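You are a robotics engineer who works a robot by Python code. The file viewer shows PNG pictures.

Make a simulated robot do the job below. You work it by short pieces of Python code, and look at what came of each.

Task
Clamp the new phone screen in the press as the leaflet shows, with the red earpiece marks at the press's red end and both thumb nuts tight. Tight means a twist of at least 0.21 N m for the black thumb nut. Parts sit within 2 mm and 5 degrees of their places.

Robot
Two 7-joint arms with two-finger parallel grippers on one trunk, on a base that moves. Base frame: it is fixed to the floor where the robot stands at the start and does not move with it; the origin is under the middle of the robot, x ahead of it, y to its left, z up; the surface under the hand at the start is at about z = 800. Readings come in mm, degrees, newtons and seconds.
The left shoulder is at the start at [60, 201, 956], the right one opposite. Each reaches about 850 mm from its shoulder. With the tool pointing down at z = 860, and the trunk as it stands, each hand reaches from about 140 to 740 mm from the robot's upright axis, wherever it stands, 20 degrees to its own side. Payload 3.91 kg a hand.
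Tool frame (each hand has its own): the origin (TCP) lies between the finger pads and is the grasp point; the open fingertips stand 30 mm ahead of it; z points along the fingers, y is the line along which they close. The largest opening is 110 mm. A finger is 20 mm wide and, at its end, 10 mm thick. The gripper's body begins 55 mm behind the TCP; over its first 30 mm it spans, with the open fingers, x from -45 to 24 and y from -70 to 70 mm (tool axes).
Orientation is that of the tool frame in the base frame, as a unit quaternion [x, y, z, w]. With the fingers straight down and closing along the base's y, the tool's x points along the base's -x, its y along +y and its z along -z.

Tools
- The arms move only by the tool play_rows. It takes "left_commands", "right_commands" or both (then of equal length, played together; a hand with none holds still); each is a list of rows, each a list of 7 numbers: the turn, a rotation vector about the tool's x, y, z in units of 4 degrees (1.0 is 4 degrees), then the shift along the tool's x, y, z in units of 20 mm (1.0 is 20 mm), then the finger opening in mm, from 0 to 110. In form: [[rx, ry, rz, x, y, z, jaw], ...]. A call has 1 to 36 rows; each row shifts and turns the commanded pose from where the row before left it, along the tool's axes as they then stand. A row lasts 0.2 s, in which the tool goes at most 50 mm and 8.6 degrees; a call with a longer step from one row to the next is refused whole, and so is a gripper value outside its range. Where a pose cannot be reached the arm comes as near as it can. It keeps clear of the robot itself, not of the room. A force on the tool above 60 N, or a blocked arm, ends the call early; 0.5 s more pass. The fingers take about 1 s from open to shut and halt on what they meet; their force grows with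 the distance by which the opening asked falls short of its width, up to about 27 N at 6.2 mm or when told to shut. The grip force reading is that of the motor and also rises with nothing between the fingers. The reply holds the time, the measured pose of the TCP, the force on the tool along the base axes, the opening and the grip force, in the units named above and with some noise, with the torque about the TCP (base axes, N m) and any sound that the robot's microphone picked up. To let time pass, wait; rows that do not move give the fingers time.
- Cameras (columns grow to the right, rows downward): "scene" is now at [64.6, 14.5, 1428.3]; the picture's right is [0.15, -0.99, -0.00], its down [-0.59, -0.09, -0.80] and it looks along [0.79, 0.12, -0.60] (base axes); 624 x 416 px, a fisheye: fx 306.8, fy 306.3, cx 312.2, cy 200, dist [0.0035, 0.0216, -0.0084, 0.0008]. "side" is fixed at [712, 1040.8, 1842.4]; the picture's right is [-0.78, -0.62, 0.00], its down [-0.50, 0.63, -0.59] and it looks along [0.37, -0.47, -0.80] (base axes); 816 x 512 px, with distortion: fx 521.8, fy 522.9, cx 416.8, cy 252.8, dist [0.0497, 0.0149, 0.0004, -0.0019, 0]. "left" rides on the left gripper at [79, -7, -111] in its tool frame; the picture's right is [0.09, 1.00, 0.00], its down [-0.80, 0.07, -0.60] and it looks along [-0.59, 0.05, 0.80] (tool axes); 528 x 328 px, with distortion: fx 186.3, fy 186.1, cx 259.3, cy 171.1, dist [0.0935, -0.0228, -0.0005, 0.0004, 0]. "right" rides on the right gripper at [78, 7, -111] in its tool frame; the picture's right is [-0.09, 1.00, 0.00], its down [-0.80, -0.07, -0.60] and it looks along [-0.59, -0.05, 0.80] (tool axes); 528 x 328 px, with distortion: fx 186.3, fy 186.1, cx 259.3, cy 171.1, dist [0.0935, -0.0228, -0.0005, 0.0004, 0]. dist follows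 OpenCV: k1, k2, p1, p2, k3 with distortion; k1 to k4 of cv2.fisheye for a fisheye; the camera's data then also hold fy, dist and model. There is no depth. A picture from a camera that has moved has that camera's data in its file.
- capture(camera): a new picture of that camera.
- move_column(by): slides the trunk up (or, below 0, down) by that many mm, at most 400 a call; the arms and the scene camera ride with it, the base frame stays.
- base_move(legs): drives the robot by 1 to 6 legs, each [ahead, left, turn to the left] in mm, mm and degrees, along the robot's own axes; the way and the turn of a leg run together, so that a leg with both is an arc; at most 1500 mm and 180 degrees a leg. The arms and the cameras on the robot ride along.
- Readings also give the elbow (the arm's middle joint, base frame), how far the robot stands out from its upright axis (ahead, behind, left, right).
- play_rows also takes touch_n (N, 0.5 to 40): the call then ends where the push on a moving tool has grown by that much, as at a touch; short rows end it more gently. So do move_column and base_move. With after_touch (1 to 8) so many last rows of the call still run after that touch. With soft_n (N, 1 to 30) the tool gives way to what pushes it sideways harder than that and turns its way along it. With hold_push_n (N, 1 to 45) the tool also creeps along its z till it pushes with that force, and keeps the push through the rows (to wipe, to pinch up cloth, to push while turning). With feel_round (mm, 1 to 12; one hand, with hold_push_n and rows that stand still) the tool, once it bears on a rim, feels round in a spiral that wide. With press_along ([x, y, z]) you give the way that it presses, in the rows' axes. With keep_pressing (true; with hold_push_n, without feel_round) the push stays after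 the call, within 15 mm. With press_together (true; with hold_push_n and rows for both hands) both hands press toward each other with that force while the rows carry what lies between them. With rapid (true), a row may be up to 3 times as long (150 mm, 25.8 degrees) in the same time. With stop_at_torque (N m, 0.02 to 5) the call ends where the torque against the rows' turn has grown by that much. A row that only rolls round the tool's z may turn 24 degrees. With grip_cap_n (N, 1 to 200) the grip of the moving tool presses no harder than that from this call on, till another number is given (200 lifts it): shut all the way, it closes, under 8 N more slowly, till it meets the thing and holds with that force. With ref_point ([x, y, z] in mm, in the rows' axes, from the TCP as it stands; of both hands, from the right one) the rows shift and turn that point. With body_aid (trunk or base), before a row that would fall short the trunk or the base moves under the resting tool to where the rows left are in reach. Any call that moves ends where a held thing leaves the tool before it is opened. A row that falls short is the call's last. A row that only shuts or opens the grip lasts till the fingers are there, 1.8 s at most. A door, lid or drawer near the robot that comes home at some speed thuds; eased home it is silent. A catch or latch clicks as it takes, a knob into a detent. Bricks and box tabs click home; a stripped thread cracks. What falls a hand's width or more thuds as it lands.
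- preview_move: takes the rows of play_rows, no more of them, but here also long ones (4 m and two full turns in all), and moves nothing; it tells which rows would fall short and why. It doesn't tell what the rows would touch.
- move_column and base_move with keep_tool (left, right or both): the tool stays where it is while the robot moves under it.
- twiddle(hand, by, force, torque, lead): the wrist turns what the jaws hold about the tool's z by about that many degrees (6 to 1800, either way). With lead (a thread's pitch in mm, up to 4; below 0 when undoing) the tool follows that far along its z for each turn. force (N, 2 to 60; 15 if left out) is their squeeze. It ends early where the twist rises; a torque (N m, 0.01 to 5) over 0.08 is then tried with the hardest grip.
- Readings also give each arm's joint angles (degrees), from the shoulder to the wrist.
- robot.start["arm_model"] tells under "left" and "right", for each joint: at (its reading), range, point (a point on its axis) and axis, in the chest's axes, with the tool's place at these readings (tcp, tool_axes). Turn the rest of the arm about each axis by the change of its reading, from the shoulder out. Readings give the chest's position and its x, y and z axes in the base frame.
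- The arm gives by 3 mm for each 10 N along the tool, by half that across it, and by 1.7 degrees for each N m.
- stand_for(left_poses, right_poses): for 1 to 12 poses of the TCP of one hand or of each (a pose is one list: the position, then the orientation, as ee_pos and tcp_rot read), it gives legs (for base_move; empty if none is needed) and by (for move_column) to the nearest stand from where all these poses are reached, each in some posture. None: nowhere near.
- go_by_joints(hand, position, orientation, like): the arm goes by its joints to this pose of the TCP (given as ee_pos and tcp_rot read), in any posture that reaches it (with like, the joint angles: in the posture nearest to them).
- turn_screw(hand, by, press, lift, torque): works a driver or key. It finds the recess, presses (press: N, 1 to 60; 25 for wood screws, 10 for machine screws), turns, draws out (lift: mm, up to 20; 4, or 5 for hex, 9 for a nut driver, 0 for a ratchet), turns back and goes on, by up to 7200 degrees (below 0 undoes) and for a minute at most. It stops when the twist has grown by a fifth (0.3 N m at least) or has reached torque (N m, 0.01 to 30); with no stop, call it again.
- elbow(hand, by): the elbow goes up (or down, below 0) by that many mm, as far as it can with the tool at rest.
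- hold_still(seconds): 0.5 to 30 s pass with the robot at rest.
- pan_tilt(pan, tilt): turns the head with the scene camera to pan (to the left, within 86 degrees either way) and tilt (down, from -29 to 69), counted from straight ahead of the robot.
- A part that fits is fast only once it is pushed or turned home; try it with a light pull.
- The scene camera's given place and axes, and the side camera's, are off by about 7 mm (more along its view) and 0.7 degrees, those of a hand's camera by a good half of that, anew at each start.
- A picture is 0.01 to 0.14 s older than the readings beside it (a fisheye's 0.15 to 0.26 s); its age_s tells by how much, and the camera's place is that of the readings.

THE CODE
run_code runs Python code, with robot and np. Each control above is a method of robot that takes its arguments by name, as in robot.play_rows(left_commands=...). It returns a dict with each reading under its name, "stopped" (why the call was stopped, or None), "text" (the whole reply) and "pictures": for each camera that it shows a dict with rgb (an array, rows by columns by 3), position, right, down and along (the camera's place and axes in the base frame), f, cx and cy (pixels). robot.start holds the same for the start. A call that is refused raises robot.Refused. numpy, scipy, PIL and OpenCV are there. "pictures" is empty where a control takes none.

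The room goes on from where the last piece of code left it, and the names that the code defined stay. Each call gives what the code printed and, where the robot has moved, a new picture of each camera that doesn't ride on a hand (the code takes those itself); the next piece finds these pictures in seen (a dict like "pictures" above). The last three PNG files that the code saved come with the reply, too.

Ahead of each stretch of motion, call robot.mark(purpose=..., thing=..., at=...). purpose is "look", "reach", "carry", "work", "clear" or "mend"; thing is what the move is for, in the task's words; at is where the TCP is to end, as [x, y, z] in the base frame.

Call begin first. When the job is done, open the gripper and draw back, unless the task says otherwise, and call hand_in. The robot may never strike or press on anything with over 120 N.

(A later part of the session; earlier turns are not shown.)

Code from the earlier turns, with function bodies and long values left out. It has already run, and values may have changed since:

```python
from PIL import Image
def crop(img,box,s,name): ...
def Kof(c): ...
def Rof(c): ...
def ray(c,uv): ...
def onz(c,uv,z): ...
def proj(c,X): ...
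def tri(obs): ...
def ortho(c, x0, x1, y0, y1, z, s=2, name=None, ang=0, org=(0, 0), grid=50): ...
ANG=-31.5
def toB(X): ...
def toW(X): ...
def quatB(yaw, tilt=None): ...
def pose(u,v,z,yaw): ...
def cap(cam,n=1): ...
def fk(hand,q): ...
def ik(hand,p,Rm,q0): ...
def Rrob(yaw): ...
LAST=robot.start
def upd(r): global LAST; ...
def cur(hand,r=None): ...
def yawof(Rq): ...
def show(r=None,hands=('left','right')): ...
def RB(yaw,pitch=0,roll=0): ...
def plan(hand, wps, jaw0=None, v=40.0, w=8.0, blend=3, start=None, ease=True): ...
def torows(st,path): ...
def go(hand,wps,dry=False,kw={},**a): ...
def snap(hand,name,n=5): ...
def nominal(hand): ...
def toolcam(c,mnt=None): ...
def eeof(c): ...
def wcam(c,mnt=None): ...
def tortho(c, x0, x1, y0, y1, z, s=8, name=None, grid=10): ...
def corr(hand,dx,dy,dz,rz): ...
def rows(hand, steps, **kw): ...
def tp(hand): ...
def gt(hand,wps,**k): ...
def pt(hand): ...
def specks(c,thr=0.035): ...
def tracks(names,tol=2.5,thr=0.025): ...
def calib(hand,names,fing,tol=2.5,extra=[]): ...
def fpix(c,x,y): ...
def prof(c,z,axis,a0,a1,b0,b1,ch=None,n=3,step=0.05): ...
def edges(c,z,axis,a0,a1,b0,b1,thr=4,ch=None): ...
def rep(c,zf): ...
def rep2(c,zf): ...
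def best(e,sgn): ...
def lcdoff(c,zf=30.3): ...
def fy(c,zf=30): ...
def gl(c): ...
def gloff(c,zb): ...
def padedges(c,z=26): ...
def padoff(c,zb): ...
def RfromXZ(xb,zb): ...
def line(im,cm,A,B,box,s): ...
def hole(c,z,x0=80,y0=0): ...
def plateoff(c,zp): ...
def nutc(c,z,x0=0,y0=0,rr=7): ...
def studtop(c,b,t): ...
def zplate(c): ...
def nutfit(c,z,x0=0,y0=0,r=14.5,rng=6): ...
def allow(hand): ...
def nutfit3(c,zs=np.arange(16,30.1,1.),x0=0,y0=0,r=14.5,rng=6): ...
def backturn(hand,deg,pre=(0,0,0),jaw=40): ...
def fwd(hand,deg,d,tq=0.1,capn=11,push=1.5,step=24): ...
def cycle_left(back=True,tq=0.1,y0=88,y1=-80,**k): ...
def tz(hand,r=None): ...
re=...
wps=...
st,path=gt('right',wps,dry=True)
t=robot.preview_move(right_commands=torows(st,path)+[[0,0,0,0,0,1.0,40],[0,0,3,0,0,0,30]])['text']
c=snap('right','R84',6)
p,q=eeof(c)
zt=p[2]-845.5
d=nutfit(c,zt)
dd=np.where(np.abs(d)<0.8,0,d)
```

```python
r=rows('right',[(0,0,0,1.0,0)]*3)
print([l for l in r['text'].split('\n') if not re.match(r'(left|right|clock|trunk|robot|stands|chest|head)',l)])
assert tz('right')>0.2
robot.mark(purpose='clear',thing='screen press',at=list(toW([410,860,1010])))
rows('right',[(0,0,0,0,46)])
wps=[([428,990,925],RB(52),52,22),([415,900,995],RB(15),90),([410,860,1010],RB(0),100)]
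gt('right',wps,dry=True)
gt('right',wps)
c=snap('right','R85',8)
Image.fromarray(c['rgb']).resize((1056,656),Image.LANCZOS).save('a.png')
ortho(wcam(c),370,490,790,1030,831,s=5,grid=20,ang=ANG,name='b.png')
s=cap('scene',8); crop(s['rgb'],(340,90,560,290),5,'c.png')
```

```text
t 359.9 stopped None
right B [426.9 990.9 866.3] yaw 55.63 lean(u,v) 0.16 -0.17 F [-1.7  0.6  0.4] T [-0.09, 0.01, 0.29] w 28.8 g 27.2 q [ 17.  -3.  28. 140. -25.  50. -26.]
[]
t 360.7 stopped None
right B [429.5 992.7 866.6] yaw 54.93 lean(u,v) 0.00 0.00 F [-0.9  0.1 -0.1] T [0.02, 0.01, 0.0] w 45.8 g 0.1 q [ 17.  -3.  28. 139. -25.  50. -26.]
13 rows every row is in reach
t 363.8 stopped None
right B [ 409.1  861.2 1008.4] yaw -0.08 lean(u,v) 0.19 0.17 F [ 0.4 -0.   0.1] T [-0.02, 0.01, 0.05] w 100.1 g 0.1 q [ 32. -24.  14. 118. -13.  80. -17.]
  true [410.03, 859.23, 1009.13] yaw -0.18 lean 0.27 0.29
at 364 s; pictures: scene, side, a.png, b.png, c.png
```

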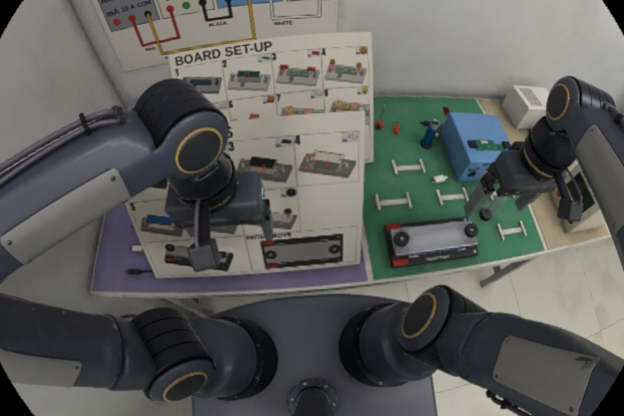

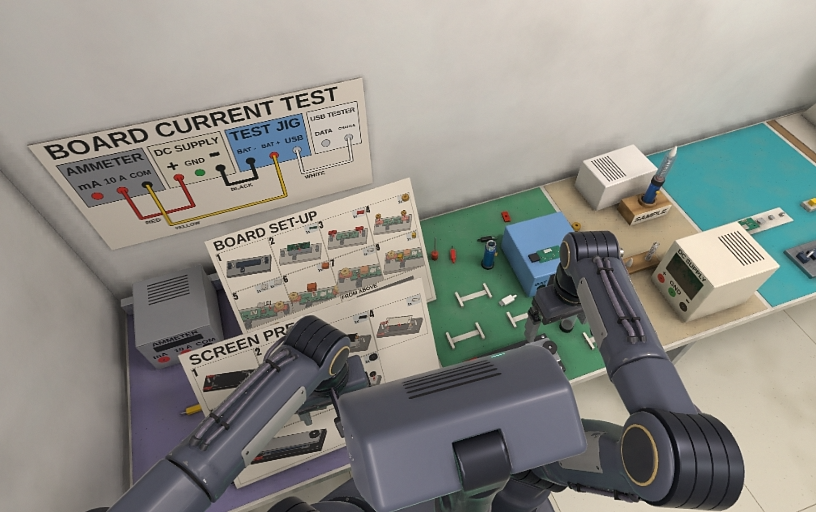

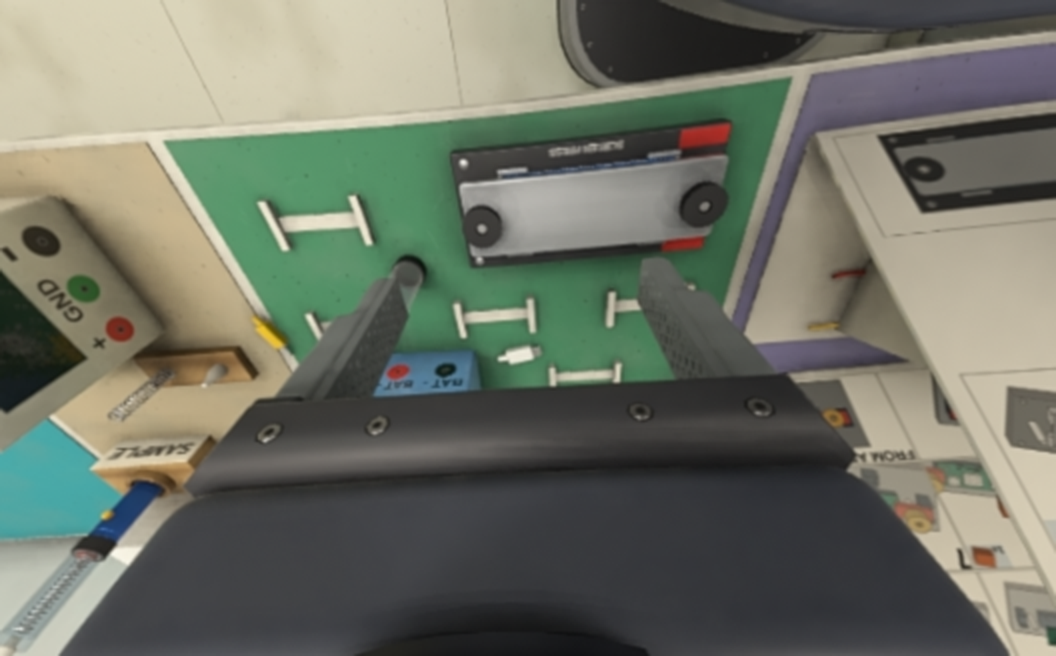

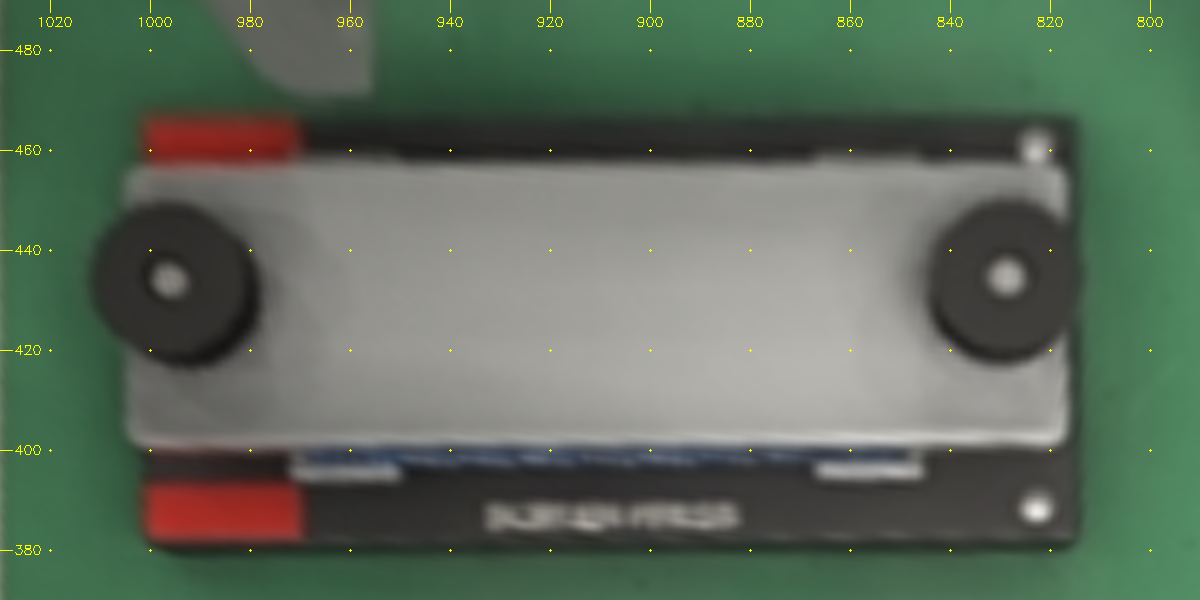

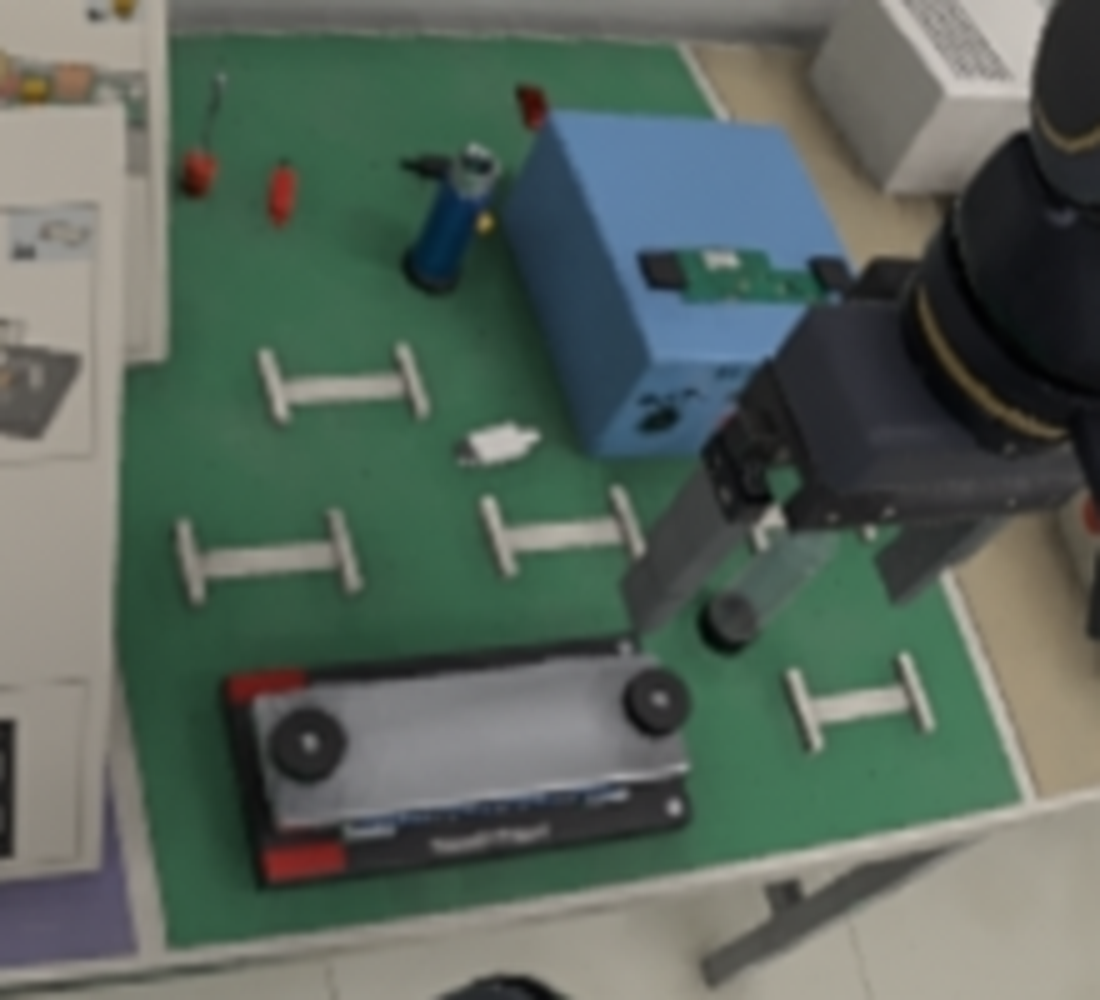

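Request:
hand_in()

```text
Handed in.
```

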